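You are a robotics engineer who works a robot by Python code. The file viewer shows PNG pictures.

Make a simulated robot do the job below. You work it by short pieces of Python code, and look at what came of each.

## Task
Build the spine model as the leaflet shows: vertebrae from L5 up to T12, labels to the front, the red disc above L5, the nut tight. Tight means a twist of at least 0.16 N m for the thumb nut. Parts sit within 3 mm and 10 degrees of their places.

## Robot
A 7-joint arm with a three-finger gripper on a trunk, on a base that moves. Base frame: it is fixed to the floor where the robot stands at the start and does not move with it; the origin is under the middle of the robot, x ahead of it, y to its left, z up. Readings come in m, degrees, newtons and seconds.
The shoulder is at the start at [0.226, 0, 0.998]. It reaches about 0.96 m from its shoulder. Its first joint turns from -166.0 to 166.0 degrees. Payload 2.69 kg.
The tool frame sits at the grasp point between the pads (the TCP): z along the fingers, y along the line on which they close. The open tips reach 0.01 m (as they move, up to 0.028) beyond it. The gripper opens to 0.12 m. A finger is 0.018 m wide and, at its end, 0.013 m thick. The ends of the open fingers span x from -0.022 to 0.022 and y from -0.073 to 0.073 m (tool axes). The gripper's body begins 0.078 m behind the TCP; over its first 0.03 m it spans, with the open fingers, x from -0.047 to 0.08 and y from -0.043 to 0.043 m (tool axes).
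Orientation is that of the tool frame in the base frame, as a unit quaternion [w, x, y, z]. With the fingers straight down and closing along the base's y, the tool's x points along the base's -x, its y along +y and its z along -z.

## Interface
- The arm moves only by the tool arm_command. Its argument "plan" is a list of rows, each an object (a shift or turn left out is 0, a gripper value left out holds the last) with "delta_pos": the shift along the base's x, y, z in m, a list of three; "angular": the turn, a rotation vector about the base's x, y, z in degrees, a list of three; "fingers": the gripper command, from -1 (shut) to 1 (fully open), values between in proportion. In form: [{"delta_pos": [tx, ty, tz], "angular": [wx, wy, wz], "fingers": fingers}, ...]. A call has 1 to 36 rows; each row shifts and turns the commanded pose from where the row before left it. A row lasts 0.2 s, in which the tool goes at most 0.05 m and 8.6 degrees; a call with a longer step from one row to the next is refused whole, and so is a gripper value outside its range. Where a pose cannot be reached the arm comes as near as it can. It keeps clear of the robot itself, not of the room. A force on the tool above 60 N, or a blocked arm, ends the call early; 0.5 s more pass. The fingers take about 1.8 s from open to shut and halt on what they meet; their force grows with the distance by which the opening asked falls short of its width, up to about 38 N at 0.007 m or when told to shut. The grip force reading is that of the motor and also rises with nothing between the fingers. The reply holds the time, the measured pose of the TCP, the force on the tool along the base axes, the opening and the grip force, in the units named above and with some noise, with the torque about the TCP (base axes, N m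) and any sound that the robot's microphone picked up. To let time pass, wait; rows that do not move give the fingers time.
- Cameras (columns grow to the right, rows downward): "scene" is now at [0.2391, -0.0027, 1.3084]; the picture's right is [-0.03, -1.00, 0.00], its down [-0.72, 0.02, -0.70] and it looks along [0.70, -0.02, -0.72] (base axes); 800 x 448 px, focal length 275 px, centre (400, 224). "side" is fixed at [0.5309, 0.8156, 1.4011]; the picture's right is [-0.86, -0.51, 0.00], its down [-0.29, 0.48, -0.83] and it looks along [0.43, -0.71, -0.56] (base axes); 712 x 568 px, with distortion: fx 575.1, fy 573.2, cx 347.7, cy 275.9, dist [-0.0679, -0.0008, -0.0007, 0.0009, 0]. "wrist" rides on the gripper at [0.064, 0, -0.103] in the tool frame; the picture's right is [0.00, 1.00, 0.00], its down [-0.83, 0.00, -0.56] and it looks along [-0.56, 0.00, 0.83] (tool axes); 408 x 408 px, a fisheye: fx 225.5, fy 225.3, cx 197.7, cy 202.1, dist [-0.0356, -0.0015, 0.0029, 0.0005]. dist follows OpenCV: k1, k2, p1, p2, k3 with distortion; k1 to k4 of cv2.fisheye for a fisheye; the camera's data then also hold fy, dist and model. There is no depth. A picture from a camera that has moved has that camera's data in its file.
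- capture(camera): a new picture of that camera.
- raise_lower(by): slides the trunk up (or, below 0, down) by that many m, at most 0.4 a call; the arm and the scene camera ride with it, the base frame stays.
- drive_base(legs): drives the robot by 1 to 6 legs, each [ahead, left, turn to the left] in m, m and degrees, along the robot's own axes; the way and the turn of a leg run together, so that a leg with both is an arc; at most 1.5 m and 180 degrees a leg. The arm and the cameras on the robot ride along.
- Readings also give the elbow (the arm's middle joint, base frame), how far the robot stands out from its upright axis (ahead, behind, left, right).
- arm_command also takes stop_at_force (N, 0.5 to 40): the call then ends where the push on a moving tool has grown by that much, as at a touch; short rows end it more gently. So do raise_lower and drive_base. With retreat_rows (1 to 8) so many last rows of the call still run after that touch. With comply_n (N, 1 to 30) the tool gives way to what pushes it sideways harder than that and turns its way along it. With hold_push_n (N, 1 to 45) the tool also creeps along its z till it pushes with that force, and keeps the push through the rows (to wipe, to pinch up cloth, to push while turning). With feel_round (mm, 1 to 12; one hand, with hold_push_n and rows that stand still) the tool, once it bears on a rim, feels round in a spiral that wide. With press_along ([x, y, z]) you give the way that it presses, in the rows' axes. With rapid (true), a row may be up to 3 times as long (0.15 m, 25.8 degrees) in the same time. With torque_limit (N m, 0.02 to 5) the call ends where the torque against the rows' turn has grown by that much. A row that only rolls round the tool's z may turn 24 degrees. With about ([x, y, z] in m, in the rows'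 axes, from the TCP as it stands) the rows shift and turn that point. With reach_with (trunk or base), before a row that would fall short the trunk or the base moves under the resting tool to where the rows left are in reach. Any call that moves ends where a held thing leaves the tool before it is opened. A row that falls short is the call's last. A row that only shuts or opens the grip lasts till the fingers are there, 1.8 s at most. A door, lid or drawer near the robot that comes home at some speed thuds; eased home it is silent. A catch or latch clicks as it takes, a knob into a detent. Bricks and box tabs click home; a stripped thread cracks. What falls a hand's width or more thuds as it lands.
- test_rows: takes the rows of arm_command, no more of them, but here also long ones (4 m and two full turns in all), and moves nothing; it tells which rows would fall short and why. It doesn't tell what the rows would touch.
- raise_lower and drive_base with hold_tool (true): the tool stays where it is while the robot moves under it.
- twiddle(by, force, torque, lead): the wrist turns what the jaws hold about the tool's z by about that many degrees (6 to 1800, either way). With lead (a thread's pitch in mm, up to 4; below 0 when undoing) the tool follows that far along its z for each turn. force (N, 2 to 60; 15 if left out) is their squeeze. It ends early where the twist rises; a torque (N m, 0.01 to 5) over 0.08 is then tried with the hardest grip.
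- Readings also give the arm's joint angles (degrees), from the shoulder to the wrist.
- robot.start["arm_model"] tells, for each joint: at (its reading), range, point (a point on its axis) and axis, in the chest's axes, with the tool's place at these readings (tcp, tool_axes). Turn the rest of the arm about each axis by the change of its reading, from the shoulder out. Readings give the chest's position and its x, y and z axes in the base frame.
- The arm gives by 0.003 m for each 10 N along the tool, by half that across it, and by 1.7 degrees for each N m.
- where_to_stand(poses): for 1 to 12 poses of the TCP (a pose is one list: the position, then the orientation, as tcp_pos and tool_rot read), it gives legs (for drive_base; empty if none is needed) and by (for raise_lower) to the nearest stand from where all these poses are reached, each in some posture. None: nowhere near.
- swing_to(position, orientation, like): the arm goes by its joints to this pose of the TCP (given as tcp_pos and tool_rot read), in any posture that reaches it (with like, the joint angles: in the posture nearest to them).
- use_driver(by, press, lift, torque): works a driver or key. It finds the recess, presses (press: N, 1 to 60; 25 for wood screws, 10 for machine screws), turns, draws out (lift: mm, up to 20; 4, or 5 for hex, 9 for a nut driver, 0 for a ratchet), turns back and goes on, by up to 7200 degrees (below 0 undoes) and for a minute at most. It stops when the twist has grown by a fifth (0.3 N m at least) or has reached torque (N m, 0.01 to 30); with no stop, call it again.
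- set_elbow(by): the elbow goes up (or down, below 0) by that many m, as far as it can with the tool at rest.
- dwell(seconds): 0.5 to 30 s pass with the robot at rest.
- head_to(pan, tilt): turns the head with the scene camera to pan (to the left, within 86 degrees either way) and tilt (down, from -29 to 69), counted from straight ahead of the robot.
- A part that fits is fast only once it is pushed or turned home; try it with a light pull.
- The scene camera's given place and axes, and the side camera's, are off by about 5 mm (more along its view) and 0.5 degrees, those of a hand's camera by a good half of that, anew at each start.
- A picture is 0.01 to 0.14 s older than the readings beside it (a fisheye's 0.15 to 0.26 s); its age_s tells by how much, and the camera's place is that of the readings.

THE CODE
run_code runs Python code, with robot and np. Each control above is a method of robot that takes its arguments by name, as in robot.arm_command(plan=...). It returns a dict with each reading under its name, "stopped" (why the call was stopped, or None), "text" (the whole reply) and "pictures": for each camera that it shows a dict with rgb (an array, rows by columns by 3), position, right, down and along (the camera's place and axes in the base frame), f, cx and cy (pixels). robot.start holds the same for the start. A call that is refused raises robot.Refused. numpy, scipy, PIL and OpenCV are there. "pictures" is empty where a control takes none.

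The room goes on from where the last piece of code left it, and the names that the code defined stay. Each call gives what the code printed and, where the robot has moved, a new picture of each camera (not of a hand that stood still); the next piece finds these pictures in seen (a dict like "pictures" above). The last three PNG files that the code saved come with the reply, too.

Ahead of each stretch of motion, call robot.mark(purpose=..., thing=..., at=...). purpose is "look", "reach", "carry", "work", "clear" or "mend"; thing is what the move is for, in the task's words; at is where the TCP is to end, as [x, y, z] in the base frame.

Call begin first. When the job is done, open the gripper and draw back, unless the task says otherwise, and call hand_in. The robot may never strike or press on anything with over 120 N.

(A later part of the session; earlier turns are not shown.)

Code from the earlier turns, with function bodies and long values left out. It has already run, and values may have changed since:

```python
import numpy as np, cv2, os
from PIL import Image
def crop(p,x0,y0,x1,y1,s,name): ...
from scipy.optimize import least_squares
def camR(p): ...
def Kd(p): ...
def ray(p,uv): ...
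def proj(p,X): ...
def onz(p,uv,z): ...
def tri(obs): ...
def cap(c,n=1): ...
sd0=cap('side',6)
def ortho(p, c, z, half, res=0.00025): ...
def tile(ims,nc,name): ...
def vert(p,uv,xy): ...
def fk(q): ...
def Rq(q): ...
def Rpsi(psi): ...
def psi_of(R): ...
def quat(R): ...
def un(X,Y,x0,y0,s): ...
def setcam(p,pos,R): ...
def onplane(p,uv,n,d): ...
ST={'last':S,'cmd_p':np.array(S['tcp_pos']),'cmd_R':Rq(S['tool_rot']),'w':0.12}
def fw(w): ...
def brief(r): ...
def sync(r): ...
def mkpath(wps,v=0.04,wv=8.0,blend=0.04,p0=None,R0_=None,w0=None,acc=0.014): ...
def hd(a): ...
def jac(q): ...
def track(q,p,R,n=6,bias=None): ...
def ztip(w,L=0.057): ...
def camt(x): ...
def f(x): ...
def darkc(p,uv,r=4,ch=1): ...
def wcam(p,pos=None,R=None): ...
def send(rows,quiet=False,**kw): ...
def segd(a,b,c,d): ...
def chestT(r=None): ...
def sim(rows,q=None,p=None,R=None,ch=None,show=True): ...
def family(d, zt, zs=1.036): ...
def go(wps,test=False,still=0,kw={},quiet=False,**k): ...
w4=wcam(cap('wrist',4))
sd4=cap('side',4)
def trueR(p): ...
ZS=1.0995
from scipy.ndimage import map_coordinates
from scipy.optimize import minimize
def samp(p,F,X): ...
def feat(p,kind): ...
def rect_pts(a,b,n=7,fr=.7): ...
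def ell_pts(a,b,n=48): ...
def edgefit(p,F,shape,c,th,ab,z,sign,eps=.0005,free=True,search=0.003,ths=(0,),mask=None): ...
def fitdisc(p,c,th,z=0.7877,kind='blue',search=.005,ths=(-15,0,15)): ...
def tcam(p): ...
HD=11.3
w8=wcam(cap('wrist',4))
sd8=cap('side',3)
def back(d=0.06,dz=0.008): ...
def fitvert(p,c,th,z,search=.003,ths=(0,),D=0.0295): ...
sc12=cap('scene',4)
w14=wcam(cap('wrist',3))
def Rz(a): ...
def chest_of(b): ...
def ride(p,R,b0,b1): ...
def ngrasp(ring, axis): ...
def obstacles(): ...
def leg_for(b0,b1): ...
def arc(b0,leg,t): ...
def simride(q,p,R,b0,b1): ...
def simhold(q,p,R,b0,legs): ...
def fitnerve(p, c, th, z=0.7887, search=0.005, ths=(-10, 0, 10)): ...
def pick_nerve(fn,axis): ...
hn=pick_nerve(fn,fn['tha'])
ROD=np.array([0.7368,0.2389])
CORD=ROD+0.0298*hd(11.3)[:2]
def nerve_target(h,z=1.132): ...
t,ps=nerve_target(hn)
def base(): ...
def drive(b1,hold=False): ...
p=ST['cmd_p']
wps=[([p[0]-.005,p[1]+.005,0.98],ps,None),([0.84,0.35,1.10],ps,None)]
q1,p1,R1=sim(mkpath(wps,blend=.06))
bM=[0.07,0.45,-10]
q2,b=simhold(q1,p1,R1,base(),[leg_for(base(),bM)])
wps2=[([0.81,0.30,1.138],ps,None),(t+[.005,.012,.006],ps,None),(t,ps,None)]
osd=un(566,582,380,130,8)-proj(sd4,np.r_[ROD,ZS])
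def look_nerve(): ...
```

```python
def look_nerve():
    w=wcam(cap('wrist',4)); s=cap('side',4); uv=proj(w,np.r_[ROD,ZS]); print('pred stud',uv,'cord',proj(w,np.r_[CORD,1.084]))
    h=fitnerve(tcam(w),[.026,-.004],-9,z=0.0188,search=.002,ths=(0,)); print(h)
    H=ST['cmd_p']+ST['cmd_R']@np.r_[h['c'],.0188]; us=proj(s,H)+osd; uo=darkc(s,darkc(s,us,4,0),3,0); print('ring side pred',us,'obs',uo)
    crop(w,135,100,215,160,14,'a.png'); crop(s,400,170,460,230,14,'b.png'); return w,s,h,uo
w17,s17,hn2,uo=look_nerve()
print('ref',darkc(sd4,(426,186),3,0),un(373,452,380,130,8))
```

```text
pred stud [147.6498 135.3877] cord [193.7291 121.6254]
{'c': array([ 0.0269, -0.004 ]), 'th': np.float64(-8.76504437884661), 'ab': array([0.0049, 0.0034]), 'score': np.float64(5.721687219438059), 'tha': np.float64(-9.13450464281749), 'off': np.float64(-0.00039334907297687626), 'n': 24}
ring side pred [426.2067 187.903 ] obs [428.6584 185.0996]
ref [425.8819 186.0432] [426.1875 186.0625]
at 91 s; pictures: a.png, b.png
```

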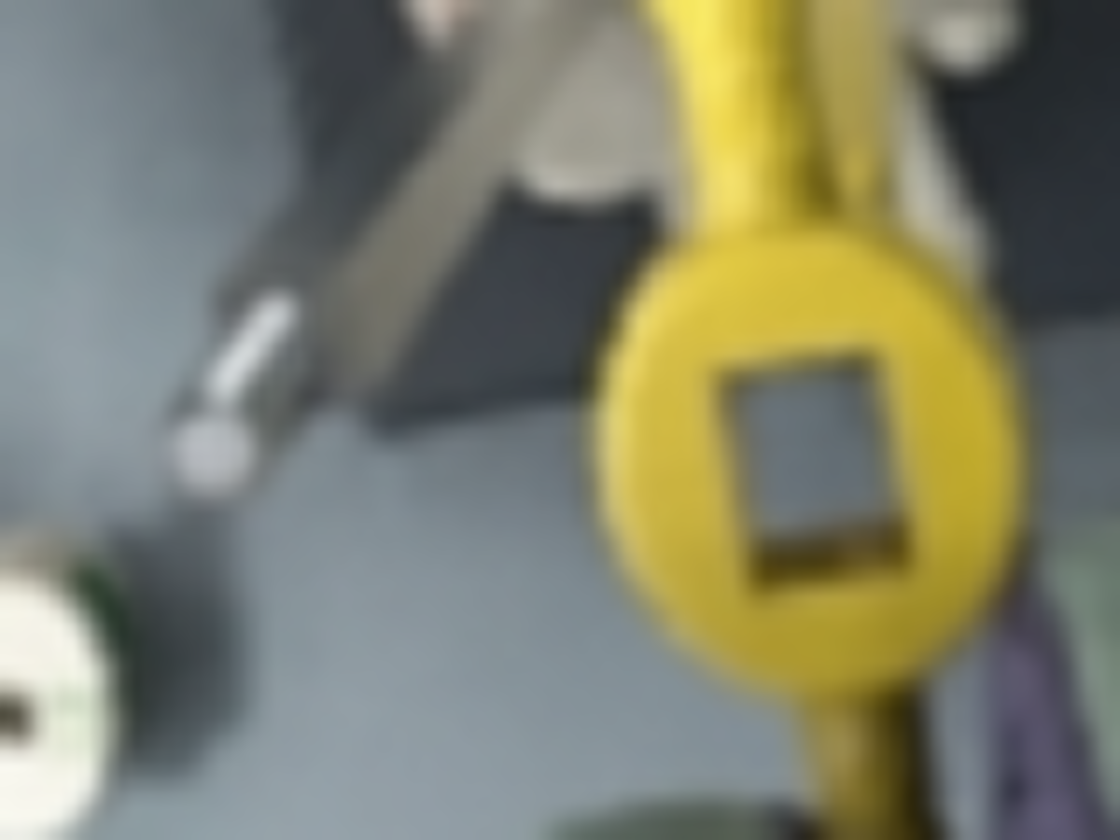

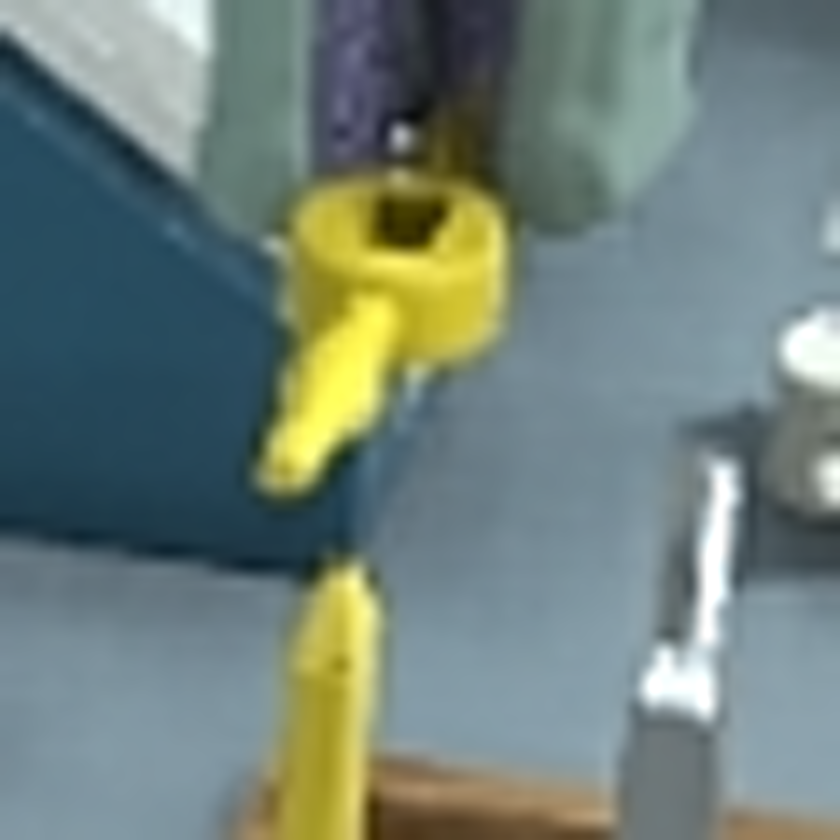

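```python
def brightc(p,uv,r=3): return darkc({'rgbf':255-p['rgbf']},uv,r)
def locate(w,s,Ht,suv,uo):
    def f(d):
        a=proj(w,np.r_[ROD,ZS]-d)-suv; b=proj(s,w['tp']+w['tR']@Ht+d)+osd-uo
        return np.r_[a/.4,b/.4,d/.01]
    o=least_squares(f,np.zeros(3)); print('offset mm',o.x*1000,'res',o.fun[:4]*.4); return o.x
suv=brightc(w17,(149.7,132.2),4); print(suv)
d=locate(w17,s17,np.r_[hn2['c'],.0188],suv,uo+[.3,0])
hr=fitnerve(tcam(w4),[.026,-.004],-9,z=0.0188,search=.002,ths=(0,)); print(hr['c'])
locate(w4,sd4,np.r_[hr['c'],.0188],brightc(w4,(149,139.6),4),darkc(sd4,(426,186),3,0)+[.3,0]);
```

```text
[149.5224 131.4038]
offset mm [-1.1005 -2.1597  2.6416] res [ 0.4639 -0.3049 -0.9509  0.2658]
[ 0.0259 -0.0043]
offset mm [ 0.1378 -0.9082  0.3555] res [ 0.115  -0.0797 -0.2317  0.0718]
at 91 s; pictures: none, as the robot has not moved
```

```python
CORD=np.array([0.7660,0.2444])
ST['cmd_p']=ST['cmd_p']+d+[-.0002,0,0]
def thread(t,ps,z1,z2,F=4):
    r=go([([t[0],t[1],z1],ps,None),([t[0],t[1],z2],ps,None)],v=0.005,blend=.003,still=2,kw=dict(stop_at_force=F)); return r
t,ps=nerve_target(hn2)
r=thread(t,ps,1.120,1.029)
s=cap('side',2); crop(s,380,180,480,380,5,'a.png')
```

```text
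t 93.1 tcp [0.771, 0.2187, 1.1042] psi -87.89 tilt [-0.01  0.32] F [-1.2, 2.7, -1.3] M [0.07, 0.03, 0.03] w 0.0089 gf 27.0 stopped stopped in row 9: the force on the tool changed by as much as was asked; the commanded pose now lies on the row's line, as far along as the tool got
   q [57.2, 114.8, -71.7, 79.2, -67.3, 110.9, -71.9] elbow [0.4484, 0.1318, 1.1965] base [0.0692, 0.4541, -10.2] chestz 1.0371
    ["joints allow a turn about the tool's z of: [240.0, -100.0]", "stopped in row 9: the force on the tool changed by as much as was asked; the commanded pose now lies on the row's line, as far along as the tool got"]
   cmd [0.771  0.2177 1.1026] -87.83 read-cmd [-0.   1.   1.6]
at 93 s; pictures: scene, wrist, side, a.png
```

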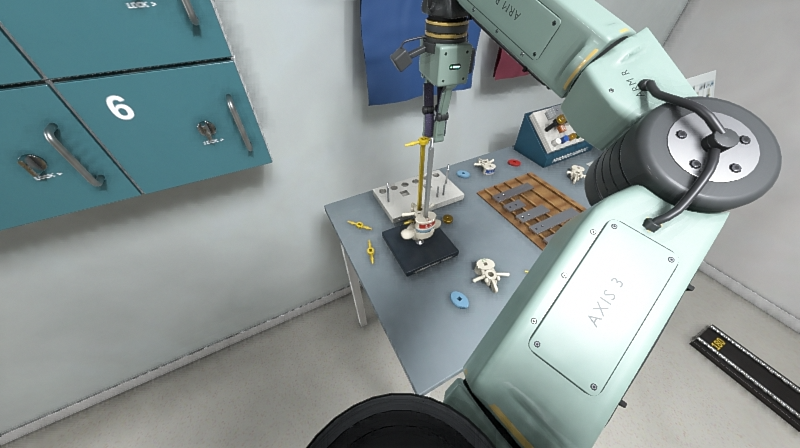

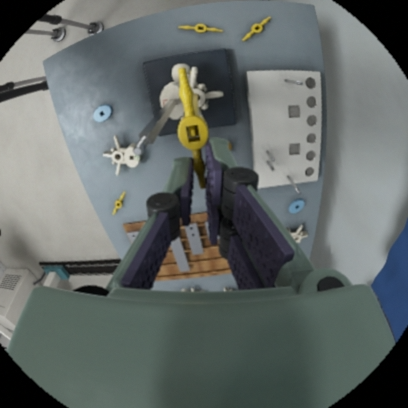

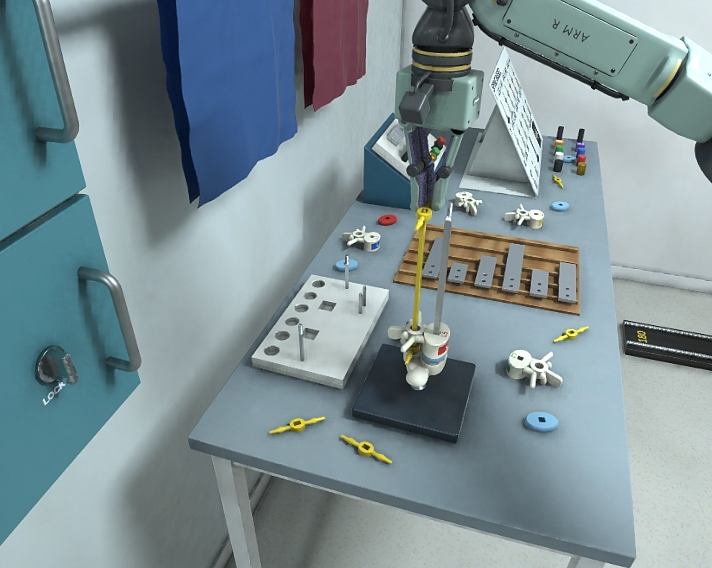

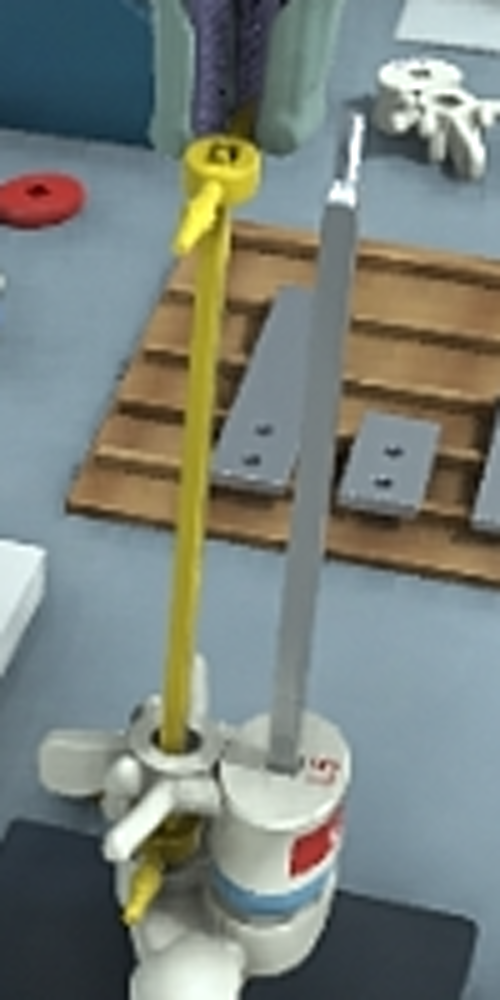

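```python
w=wcam(cap('wrist',4)); print(proj(w,np.r_[ROD,ZS]),proj(w,np.r_[CORD,1.084])); crop(w,125,105,215,170,12,'a.png')
suv=brightc(w,proj(w,np.r_[ROD,ZS]),5); print(suv,onz(w,suv,ZS))
```

```text
[136.2737 151.1677] [192.5859 133.2121]
[129.414  151.8763] [0.7329 0.2385 1.0995]
at 93 s; pictures: a.png
```

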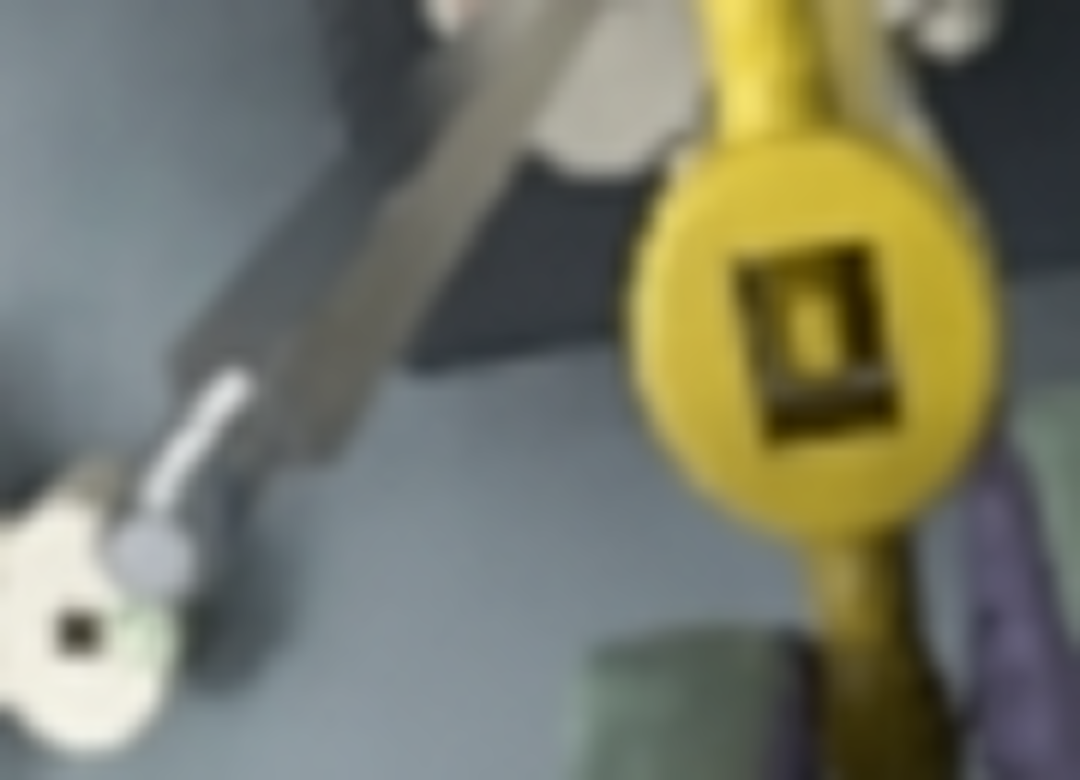

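```python
import re
def meanF(r):
    m=re.search(r'mean force: \[(.*?)\]',r['text']); return np.array([float(x) for x in m.group(1).split(',')]) if m else np.array(r['wrist_force'])
def give(F):
    F=F[:2]; n=np.linalg.norm(F)
    return np.r_[F/n*(0.0004+0.00017*n),0] if n>1.2 else np.zeros(3)
def slide(z2,corr=None,F=5,tries=3):
    r=ST['last']
    for i in range(tries):
        c=give(meanF(r)) if corr is None or i else np.array(corr)
        p=ST['cmd_p']+c; print('corr',c*1000)
        r=go([([p[0],p[1],p[2]-.002],None,None),([p[0],p[1],z2],None,None)],v=0.005,blend=.002,acc=.0025,still=2,kw=dict(stop_at_force=F))
        if not r['stopped']: return True
        if np.linalg.norm(meanF(r)[:2])<1.5: return False
    return False
ok=slide(1.029,corr=[-.0002,.001,0]); print(ok)
s=cap('side',2); crop(s,380,180,480,380,5,'a.png')
```

```text
corr [-0.2  1.   0. ]
t 96.9 tcp [0.7729, 0.2185, 1.0315] psi -87.89 tilt [-0.09  0.24] F [-1.0, 2.0, 0.3] M [0.02, 0.02, 0.01] w 0.0089 gf 27.0 stopped None
   q [59.8, 109.0, -74.9, 87.9, -70.8, 104.9, -69.0] elbow [0.4396, 0.1113, 1.1651] base [0.0692, 0.4541, -10.2] chestz 1.0372
    ['mean force: [-0.87, 1.12, -0.01]', "joints allow a turn about the tool's z of: [240.0, -100.0]"]
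   cmd [0.7708 0.2187 1.029 ] -87.83 read-cmd [ 2.1 -0.2  2.5]
True
at 97 s; pictures: scene, wrist, side, a.png
```

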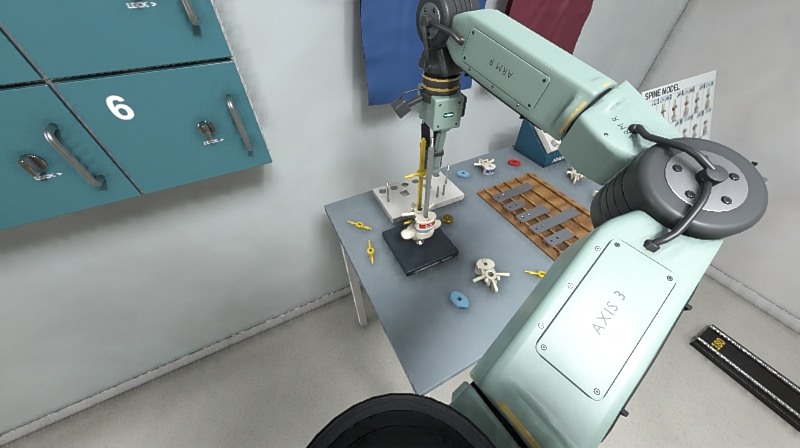

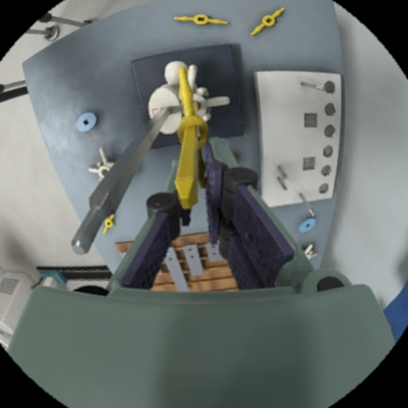

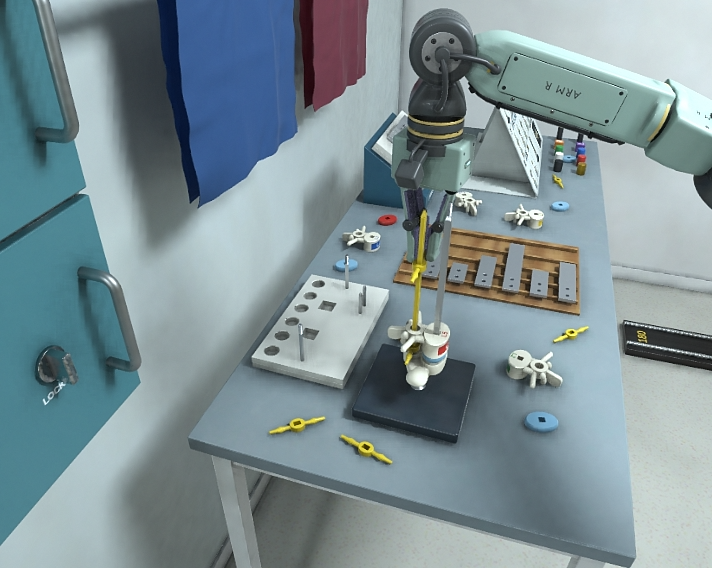

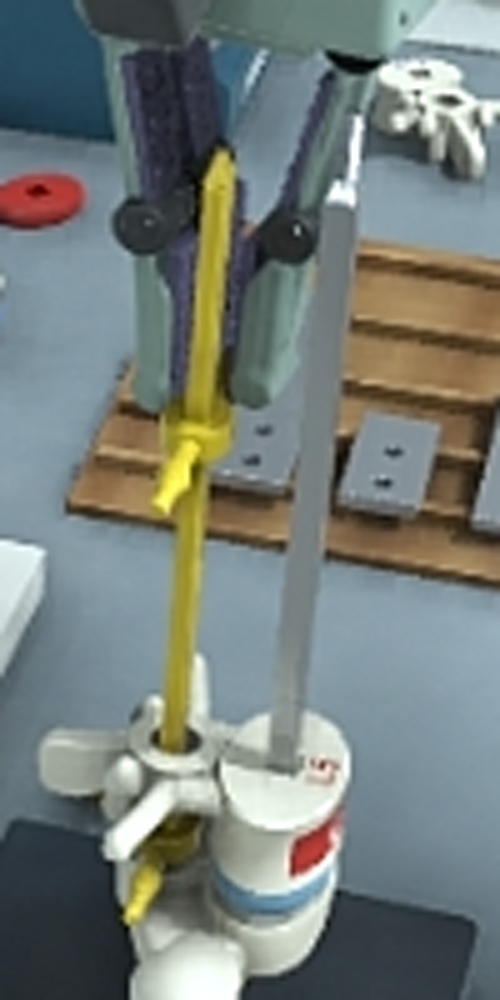

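```python
robot.mark(purpose='clear',thing='nerve',at=[0.79,0.10,1.06])
r=send([{'fingers':fw(0.02)},{'delta_pos':[0,0,0]},{'delta_pos':[0,0,0]}])
p=ST['cmd_p']
wps=[(p+[0.0,-.05,.012],-88,0.025),([0.785,0.11,1.06],-70,0.05)]
sim(mkpath(wps,v=.03))
r=go(wps,v=.03,still=1)
s=cap('side',3); crop(s,385,280,475,390,7,'a.png')
w18=wcam(cap('wrist',4))
tile([ortho(w18,[1.04,-.11],0.80,0.15,0.0005),ortho(sc12,[1.04,-.11],0.80,0.15,0.0005),ortho(w18,[.83,-.44],0.80,0.15,0.0005),ortho(sc12,[.83,-.44],0.80,0.15,0.0005)],2,'b.png')
```

```text
t 98.1 tcp [0.7729, 0.2185, 1.0315] psi -87.89 tilt [-0.09  0.24] F [-1.1, -0.7, 0.8] M [-0.01, -0.02, -0.02] w 0.0197 gf 0.1 stopped None
   q [59.8, 109.0, -74.9, 88.0, -70.8, 104.9, -69.0] elbow [0.4396, 0.1113, 1.1651] base [0.0692, 0.4541, -10.2] chestz 1.0372
    ['mean force: [-0.11, 0.4, -0.09]', "joints allow a turn about the tool's z of: [240.0, -100.0]"]
   cmd [0.7708 0.2187 1.029 ] -87.83 read-cmd [ 2.1 -0.2  2.5]
sim: q [  59.  109.  -75.   69.  -76.  110. -105.] elbow [0.4479 0.1156 1.1644] lim 5 {('wrist', 'rod'): (0.022, 0), ('cam', 'rod'): (0.033, 1)}
t 99.7 tcp [0.785, 0.1106, 1.0618] psi -69.89 tilt [0. 0.] F [0.7, -0.5, 0.0] M [-0.03, 0.02, 0.0] w 0.0502 gf 0.1 stopped None
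   q [58.5, 109.4, -75.3, 68.1, -76.4, 110.3, -105.5] elbow [0.4473, 0.1137, 1.1634] base [0.0692, 0.4541, -10.2] chestz 1.0371
    ["joints allow a turn about the tool's z of: [280.0, -60.0]"]
   cmd [0.785 0.11  1.06 ] -70.00 read-cmd [0.  0.6 1.8]
at 100 s; pictures: scene, wrist, side, a.png, b.png
```

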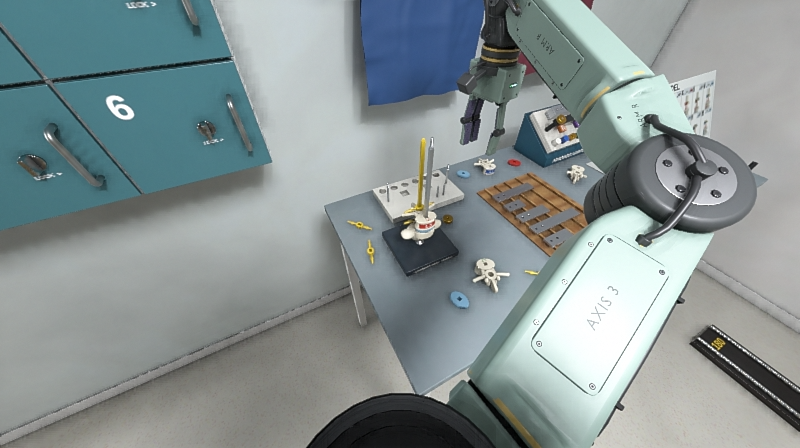

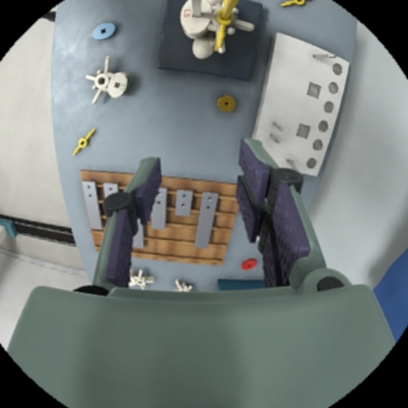

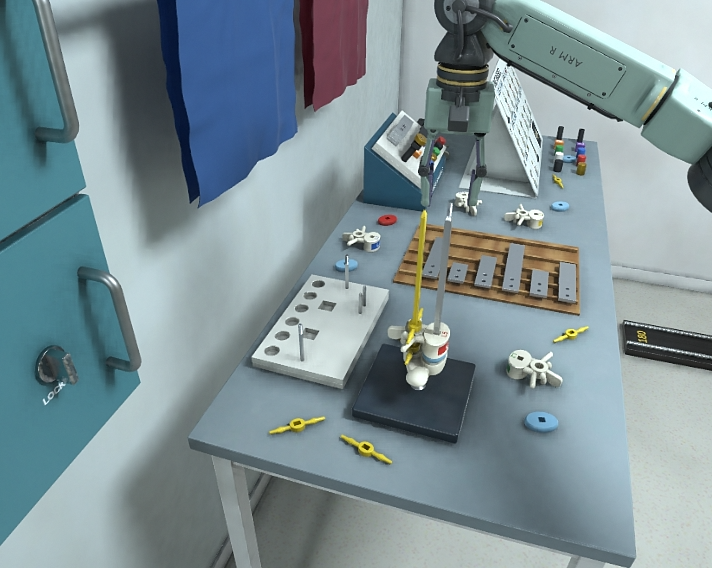

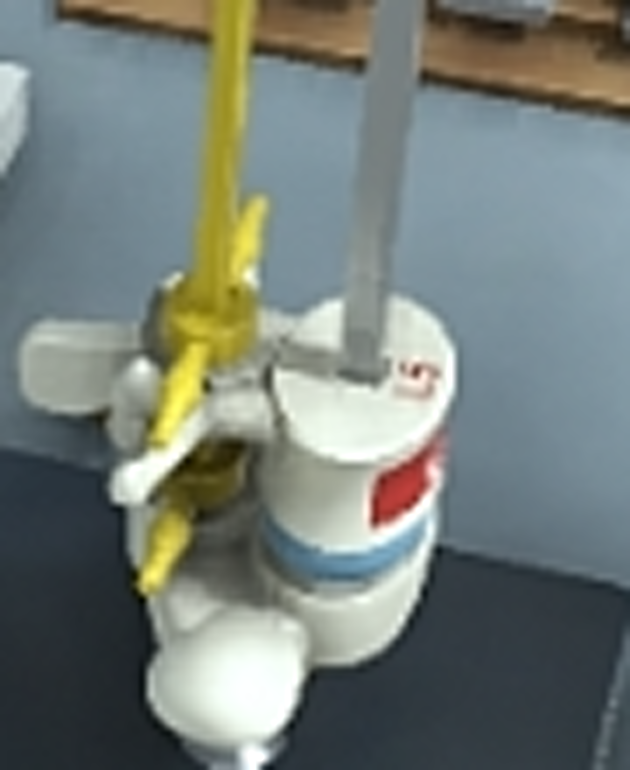

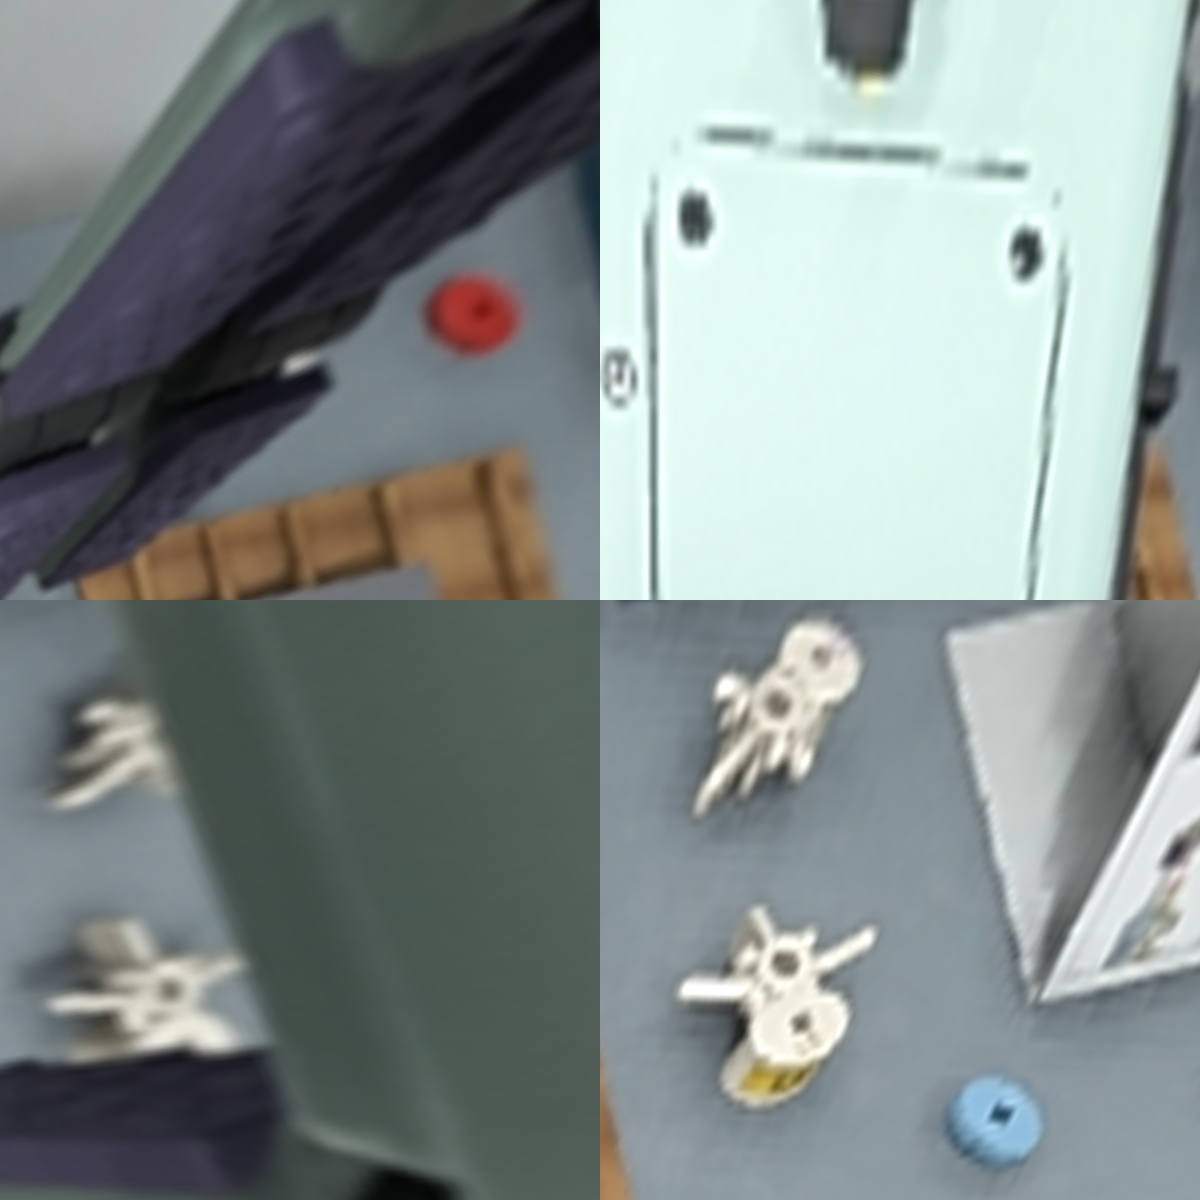

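```python
bB=[0.22,-0.20,-10]
q2,b=simhold(ST['last']['joint angles'],ST['cmd_p'],ST['cmd_R'],base(),[leg_for(base(),bB)])
robot.mark(purpose='reach',thing='red disc',at=[1.042,-0.215,0.81])
r=drive(bB,hold=True)
scB=cap('scene',4); w19=wcam(cap('wrist',3))
tile([ortho(p,[1.042,-.213],0.7887,0.04,0.0002) for p in (w19,w14,scB,sd0)],4,'a.png')
print(proj(scB,[1.153,-.658,.8])); crop(scB,380,60,640,260,5,'b.png')
```

```text
hold: q [ -2. 127. -85.  91. -53.  93. -24.] lim -3 elbow [ 0.7302 -0.2453  1.2558] {'table': 0.325, 'post': 0.529} base [  0.22  -0.2  -10.  ]
t 113.5 tcp [0.7851, 0.1119, 1.0631] psi -69.80 tilt [0.07 0.09] F [-0.6, -0.3, 0.0] M [0.0, 0.01, -0.06] w 0.0502 gf 0.0 stopped None
   q [-1.1, 124.1, -81.6, 92.3, -55.5, 95.7, -22.2] elbow [0.7433, -0.2423, 1.241] base [0.2281, -0.1979, -9.6] chestz 1.0375
   cmd [0.7851 0.1113 1.0613] -70.00 read-cmd [0.  0.6 1.8]
[466.7458 177.1169]
at 114 s; pictures: scene, wrist, side, a.png, b.png
```

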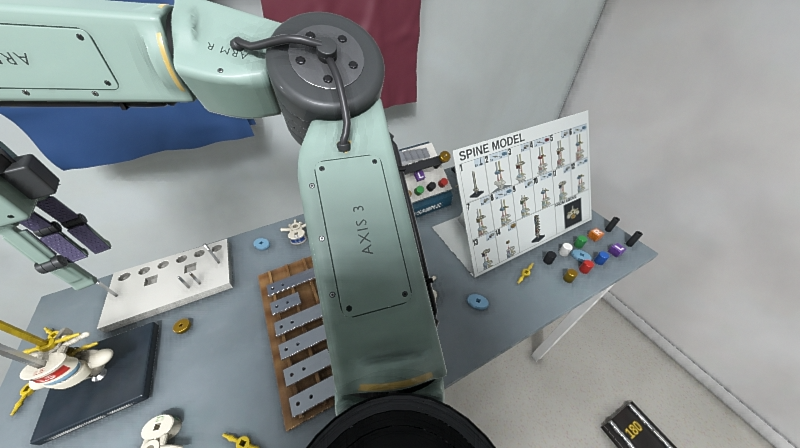

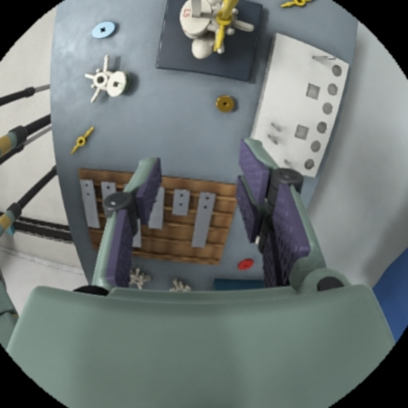

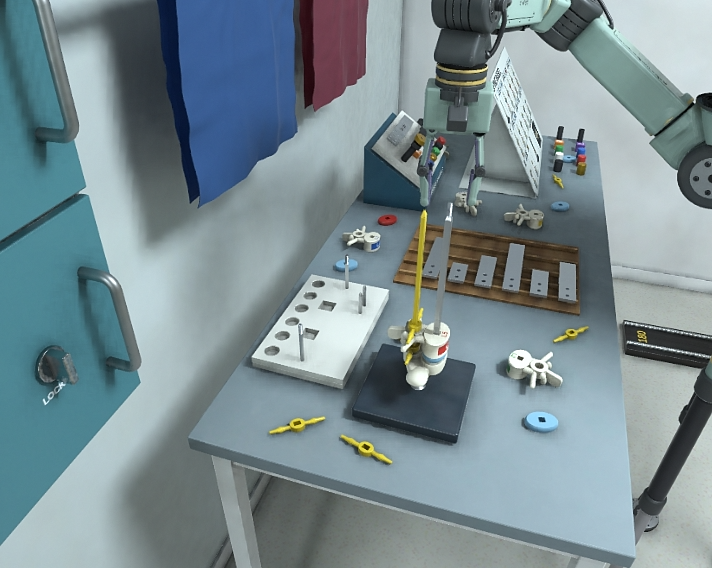

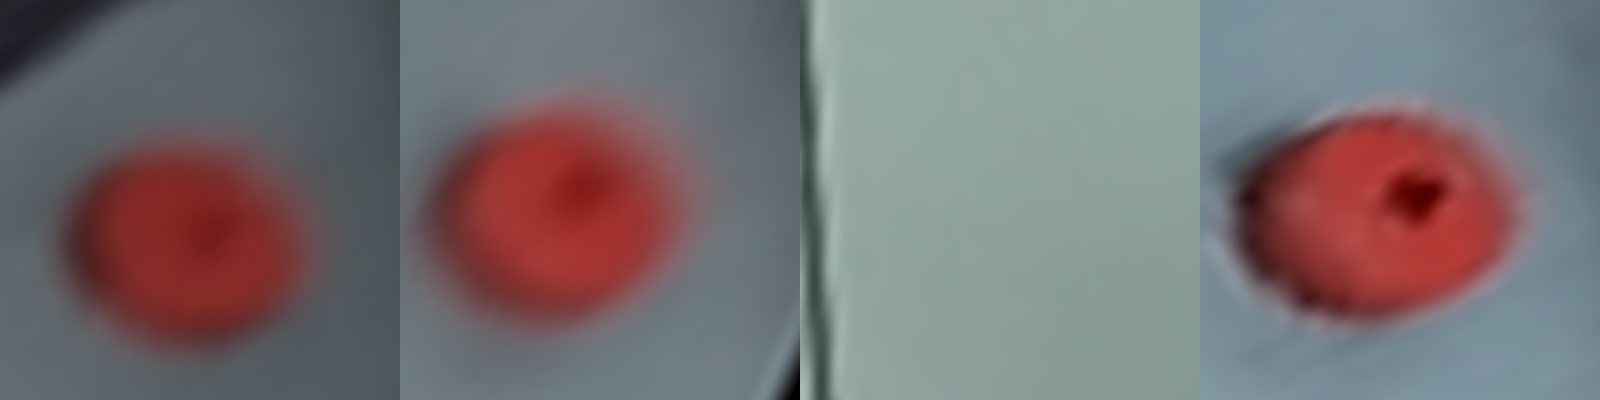

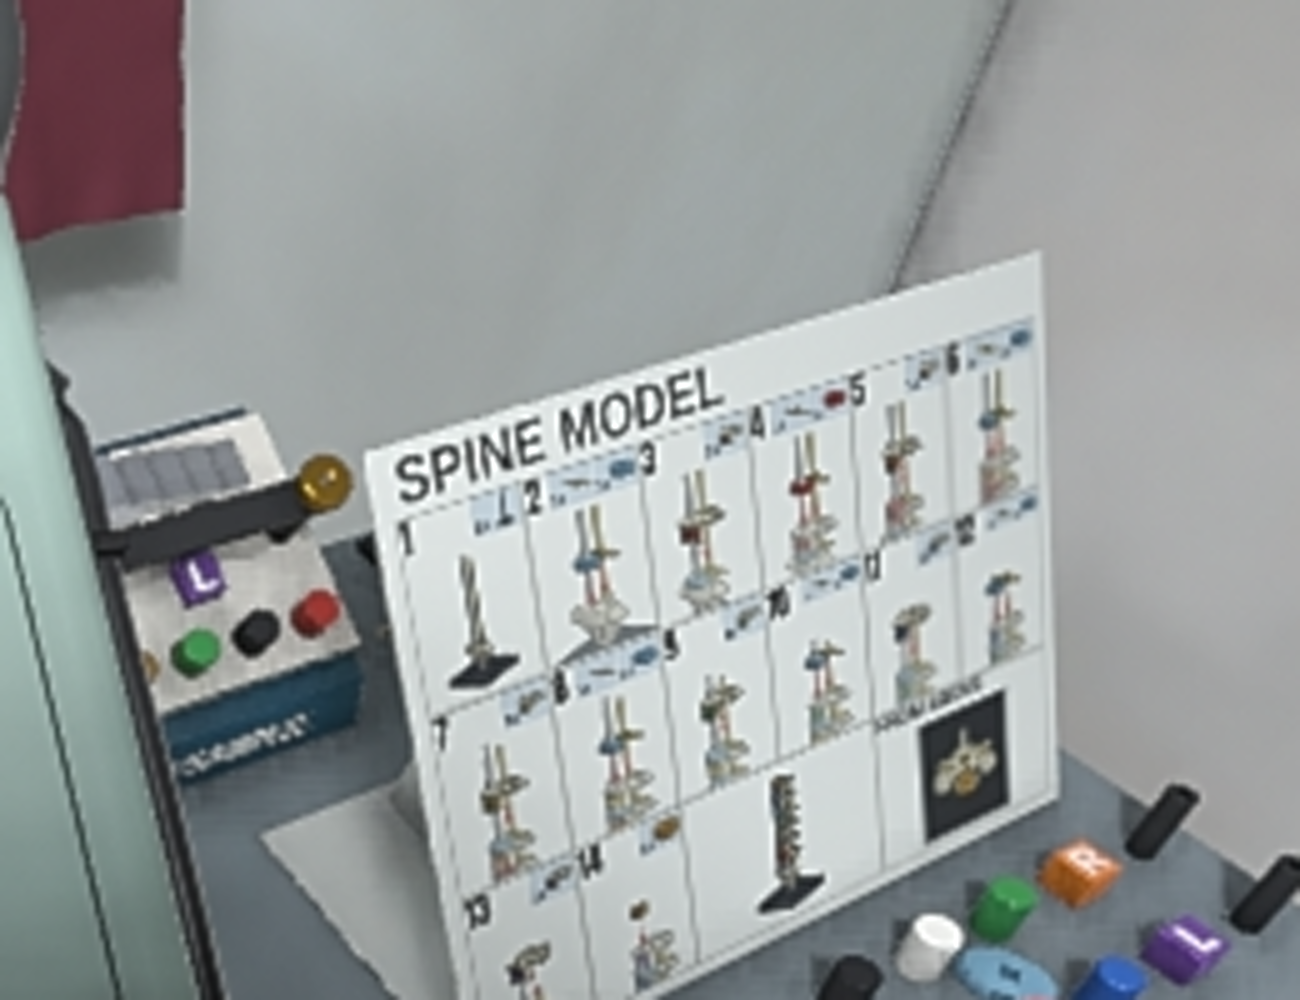

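```python
t=np.array([1.040,-0.214,0.875]); ps=-45
wps=[([0.98,-0.14,1.02],-50,0.058),(t+[0,0,.04],ps,0.06),(t,ps,0.06)]
sim(mkpath(wps+[(t-[0,0,.066],ps,None)],blend=.06))
r=go(wps,blend=.06,still=1)
w20=wcam(cap('wrist',4))
h,e=fitdisc(w20,t,45,z=0.7887,kind='red',search=.008); print(h,e)
Image.fromarray(ortho(w20,h['c'],0.7887,0.035,0.0001)).save('a.png')
```

```text
sim: q [ 29.  94. -94.  81. -85.  87. -93.] elbow [ 0.7507 -0.4305  1.0614] lim 1 {('fore', 'leaf'): (0.087, 15), ('fore', 'panel'): (0.06, 15), ('wrist', 'panel'): (0.037, 15), ('cam', 'rod'): (0.081, 0)}
t 117.0 tcp [1.0428, -0.2129, 0.8768] psi -44.77 tilt [0. 0.] F [-1.1, 0.2, 0.6] M [0.01, 0.0, 0.0] w 0.0596 gf 0.0 stopped None
   q [28.4, 97.3, -87.2, 79.4, -83.3, 94.0, -93.5] elbow [0.7533, -0.428, 1.0813] base [0.2281, -0.1979, -9.6] chestz 1.0355
    ["joints allow a turn about the tool's z of: [270.0, -70.0]"]
   cmd [ 1.04  -0.214  0.875] -45.00 read-cmd [2.8 1.1 1.8]
{'c': array([ 1.0384, -0.212 ]), 'th': np.float64(57.67724549878582), 'ab': array([0.0042, 0.0042]), 'score': np.float64(4.665083189882069)} {'c': array([ 1.0381, -0.2119]), 'th': np.float64(59.973427299732954), 'ab': array([0.0224, 0.0165]), 'score': np.float64(5.985691232098513)}
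at 117 s; pictures: scene, wrist, side, a.png
```

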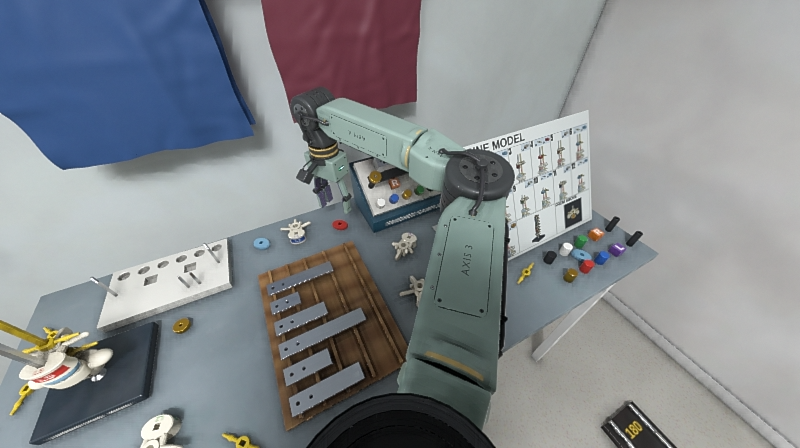

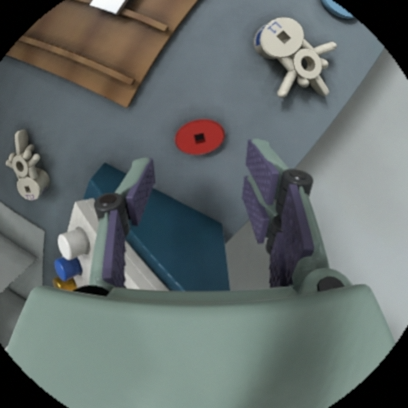

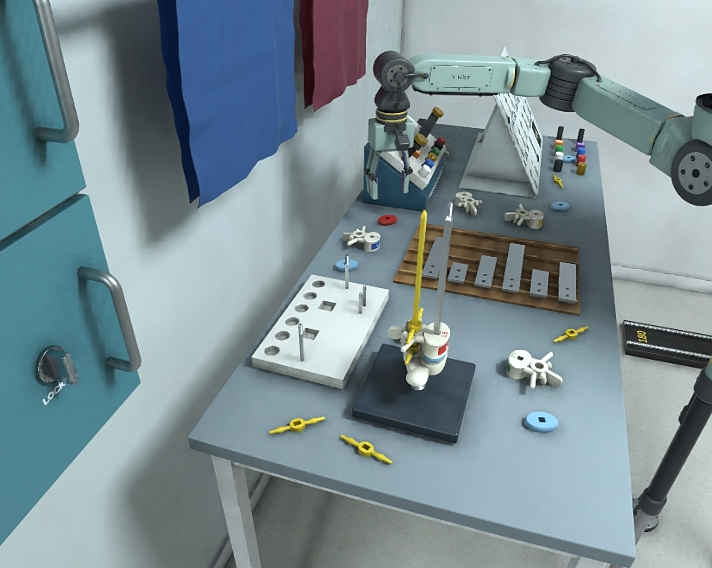

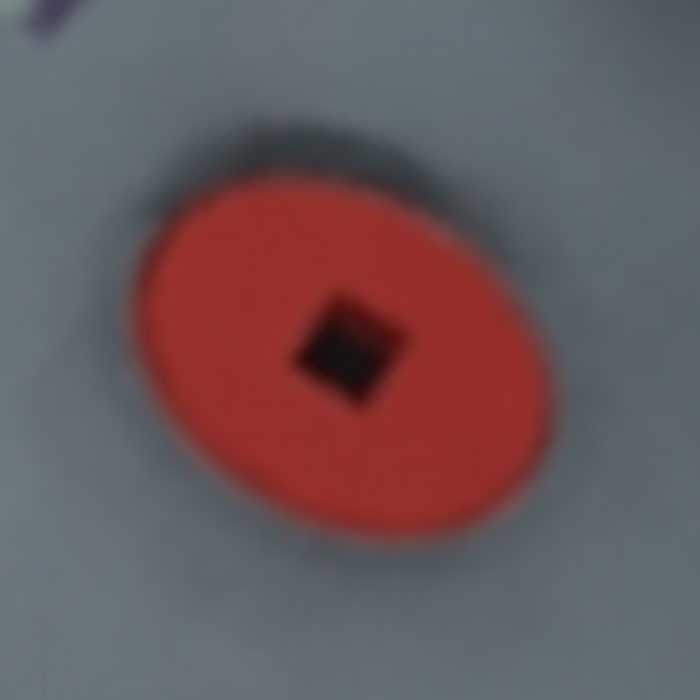

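```python
def pick_disc(h,e,ps,kind='blue',z=0.809,w0=0.058):
    g=np.r_[h['c'],z]
    robot.mark(purpose='reach',thing=kind+' disc',at=[float(x) for x in g])
    rows=mkpath([(g+[0,0,.028],ps,w0),(g,ps,w0-.002)],v=0.022,blend=.015,acc=.008)+[{'delta_pos':[0,0,0]},{'fingers':fw(0.0415)},{'delta_pos':[0,0,0]},{'delta_pos':[0,0,0]}]
    r=send(rows); w=cap('wrist',3)
    hh,ee=fitdisc(tcam(w),[0,0],90,z=0.0212,kind=kind,search=.003,ths=(-5,0,5)); print(hh)
    crop(w,130,110,270,230,5,'a.png'); return hh
hd_=pick_disc(h,e,59-90,'red')
assert 0.043<ST['last']['width']<0.048
zb=0.0297; p=ST['cmd_p']
t=np.r_[ROD,ZS+zb+0.010]-0.018*hd(HD)
wps=[([p[0],p[1],0.93],None,None),([0.90,-0.04,1.10],-10,None),([0.73,0.16,t[2]+.003],HD,None),(t,HD,None)]
go(wps,blend=.07,test=True)
```

```text
t 119.5 tcp [1.038, -0.2117, 0.8095] psi -30.74 tilt [-0.11  0.03] F [-0.4, 0.0, 0.9] M [0.01, -0.05, 0.01] w 0.0462 gf 18.6 stopped None
   q [28.9, 92.3, -91.1, 81.3, -87.6, 89.3, -106.5] elbow [0.7514, -0.4295, 1.0495] base [0.2281, -0.1979, -9.6] chestz 1.0355
    ['mean force: [0.17, -0.13, 0.09]', "joints allow a turn about the tool's z of: [280.0, -60.0]"]
   cmd [ 1.0384 -0.212   0.809 ] -31.00 read-cmd [-0.4  0.3  0.5]
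{'c': array([-0.0011,  0.0003]), 'th': np.float64(90.50770057696548), 'ab': array([0.0043, 0.0045]), 'score': np.float64(4.468619063577397)}
21 every row is in reach
sim: q [-30. 123. -80.  67. -62. 110. -96.] elbow [ 0.7177 -0.0984  1.2351] lim 1 {('fore', 'leaf'): (0.088, 0), ('fore', 'panel'): (0.069, 0), ('wrist', 'panel'): (0.046, 0)}
at 120 s; pictures: scene, wrist, side, a.png
```

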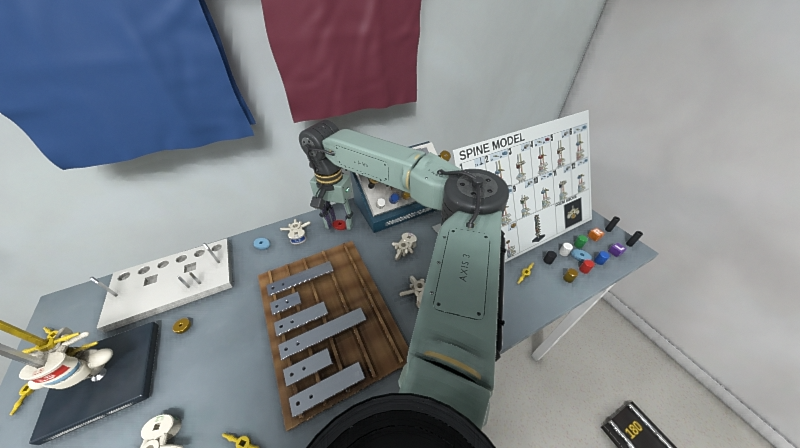

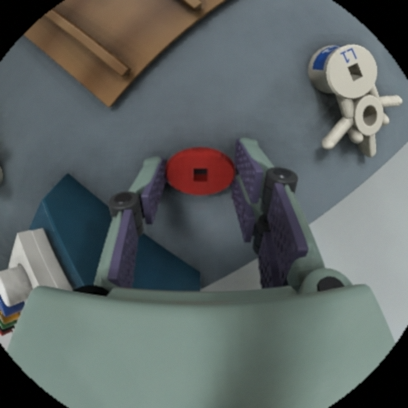

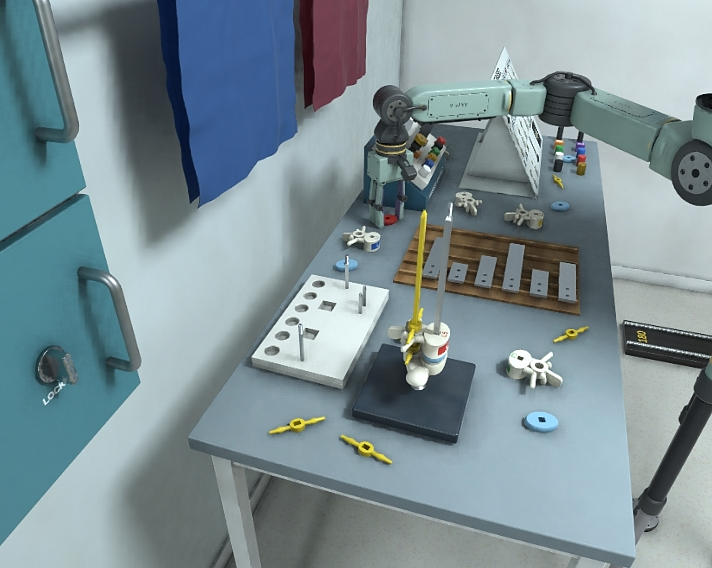

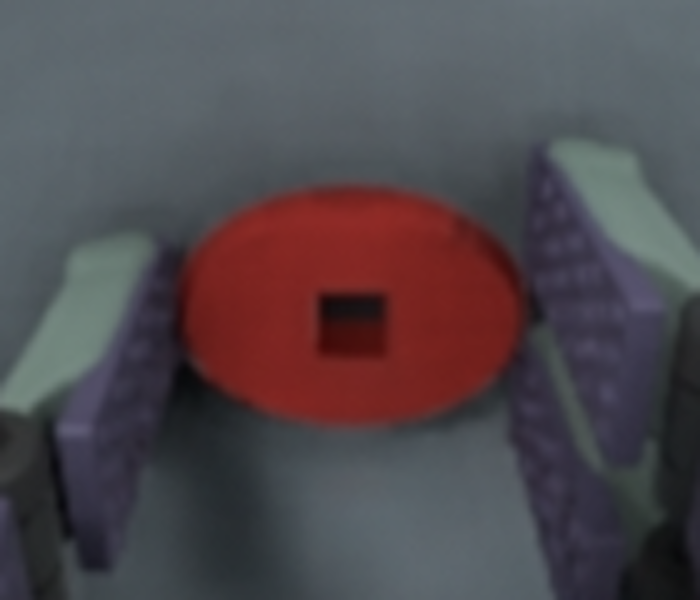

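```python
t=np.array([0.7169,0.2353,1.1412])
wps=[([p[0],p[1],0.93],None,None),([0.90,-0.04,1.10],-10,None),([0.73,0.16,t[2]+.002],HD,None),(t,HD,None)]
robot.mark(purpose='carry',thing='red disc',at=[float(ROD[0]),float(ROD[1]),1.029])
r=go(wps,blend=.07,still=1)
def match(ref,cur,uv,hw,hh,guess=(0,0),kind='lum',rng=7):
    Fa,Fb=feat(ref,kind),feat(cur,kind); yy,xx=np.mgrid[-hh:hh+1,-hw:hw+1]; xx=xx.ravel()+uv[0]; yy=yy.ravel()+uv[1]
    A=map_coordinates(Fa,[yy,xx],order=3,prefilter=False); A=(A-A.mean())/A.std()
    def sc(d):
        B=map_coordinates(Fb,[yy+d[1],xx+d[0]],order=3,prefilter=False); return -np.mean(A*(B-B.mean())/B.std())
    d0=min((np.array(guess)+[i,j] for i in range(-rng,rng+1) for j in range(-rng,rng+1)),key=sc).astype(float)
    o=minimize(sc,d0,method='Nelder-Mead',options=dict(initial_simplex=[d0,d0+[.5,0],d0+[0,.5]],xatol=.01)); return o.x,-o.fun
def fingpt(w): return np.array([0,w/2+0.013,ztip(w)-0.028])
def locate2(w,s,width,wref=None):
    # cord tip in the wrist picture and double fingers in the side picture, against the first disc's pause
    C=np.r_[CORD,1.084]; u0=proj(w8,C); gs=proj(w,C)-u0
    dw,cw=match(w8,w,u0+[0,-2],7,6,gs,'yel')
    X0=w8['tp']+w8['tR']@fingpt(.0459); X1=w['tp']+w['tR']@fingpt(width); v0=proj(sd8,X0)+osd; gs2=proj(s,X1)-proj(sd8,X0)
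    ds,cs=match(sd8,s,v0,19,22,gs2)
    def f(d): return np.r_[(proj(w,C-d)-u0-dw)/.3,(proj(s,X1+d)-proj(sd8,X0)-ds)/.3,d/.01]
    o=least_squares(f,np.zeros(3)); print('wrist',dw-gs,round(cw,2),'side',ds-gs2,round(cs,2),'offset mm',o.x*1000,'res',o.fun[:4]*.3); return o.x
w21=wcam(cap('wrist',4)); s21=cap('side',4)
d=locate2(w21,s21,r['width'])
hh,ee=fitdisc(tcam(w21),[0,0],90,z=0.0212,kind='red',search=.003,ths=(0,)); print(hh)
crop(w21,150,120,250,230,8,'a.png'); crop(s21,400,150,520,260,7,'b.png')
```

```text
t 124.2 tcp [0.7193, 0.2357, 1.1423] psi 11.36 tilt [0.1  0.13] F [0.1, -1.1, -0.2] M [0.02, 0.02, 0.01] w 0.0462 gf 18.2 stopped None
   q [-29.9, 122.5, -79.2, 66.7, -62.7, 110.8, -96.2] elbow [0.7176, -0.0949, 1.2321] base [0.2281, -0.1979, -9.6] chestz 1.0355
    ["joints allow a turn about the tool's z of: [270.0, -70.0]"]
   cmd [0.7169 0.2353 1.1412] 11.30 read-cmd [2.4 0.4 1.1]
wrist [ 0.315 -3.442] 0.96 side [-0.8842 -2.0589] 0.81 offset mm [1.6264 0.0912 2.4155] res [-0.0575  0.387  -0.3389 -0.3222]
{'c': array([-0.0018,  0.0008]), 'th': np.float64(103.36513413331302), 'ab': array([0.0042, 0.0038]), 'score': np.float64(4.152897575844016)}
at 124 s; pictures: scene, wrist, side, a.png, b.png
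```

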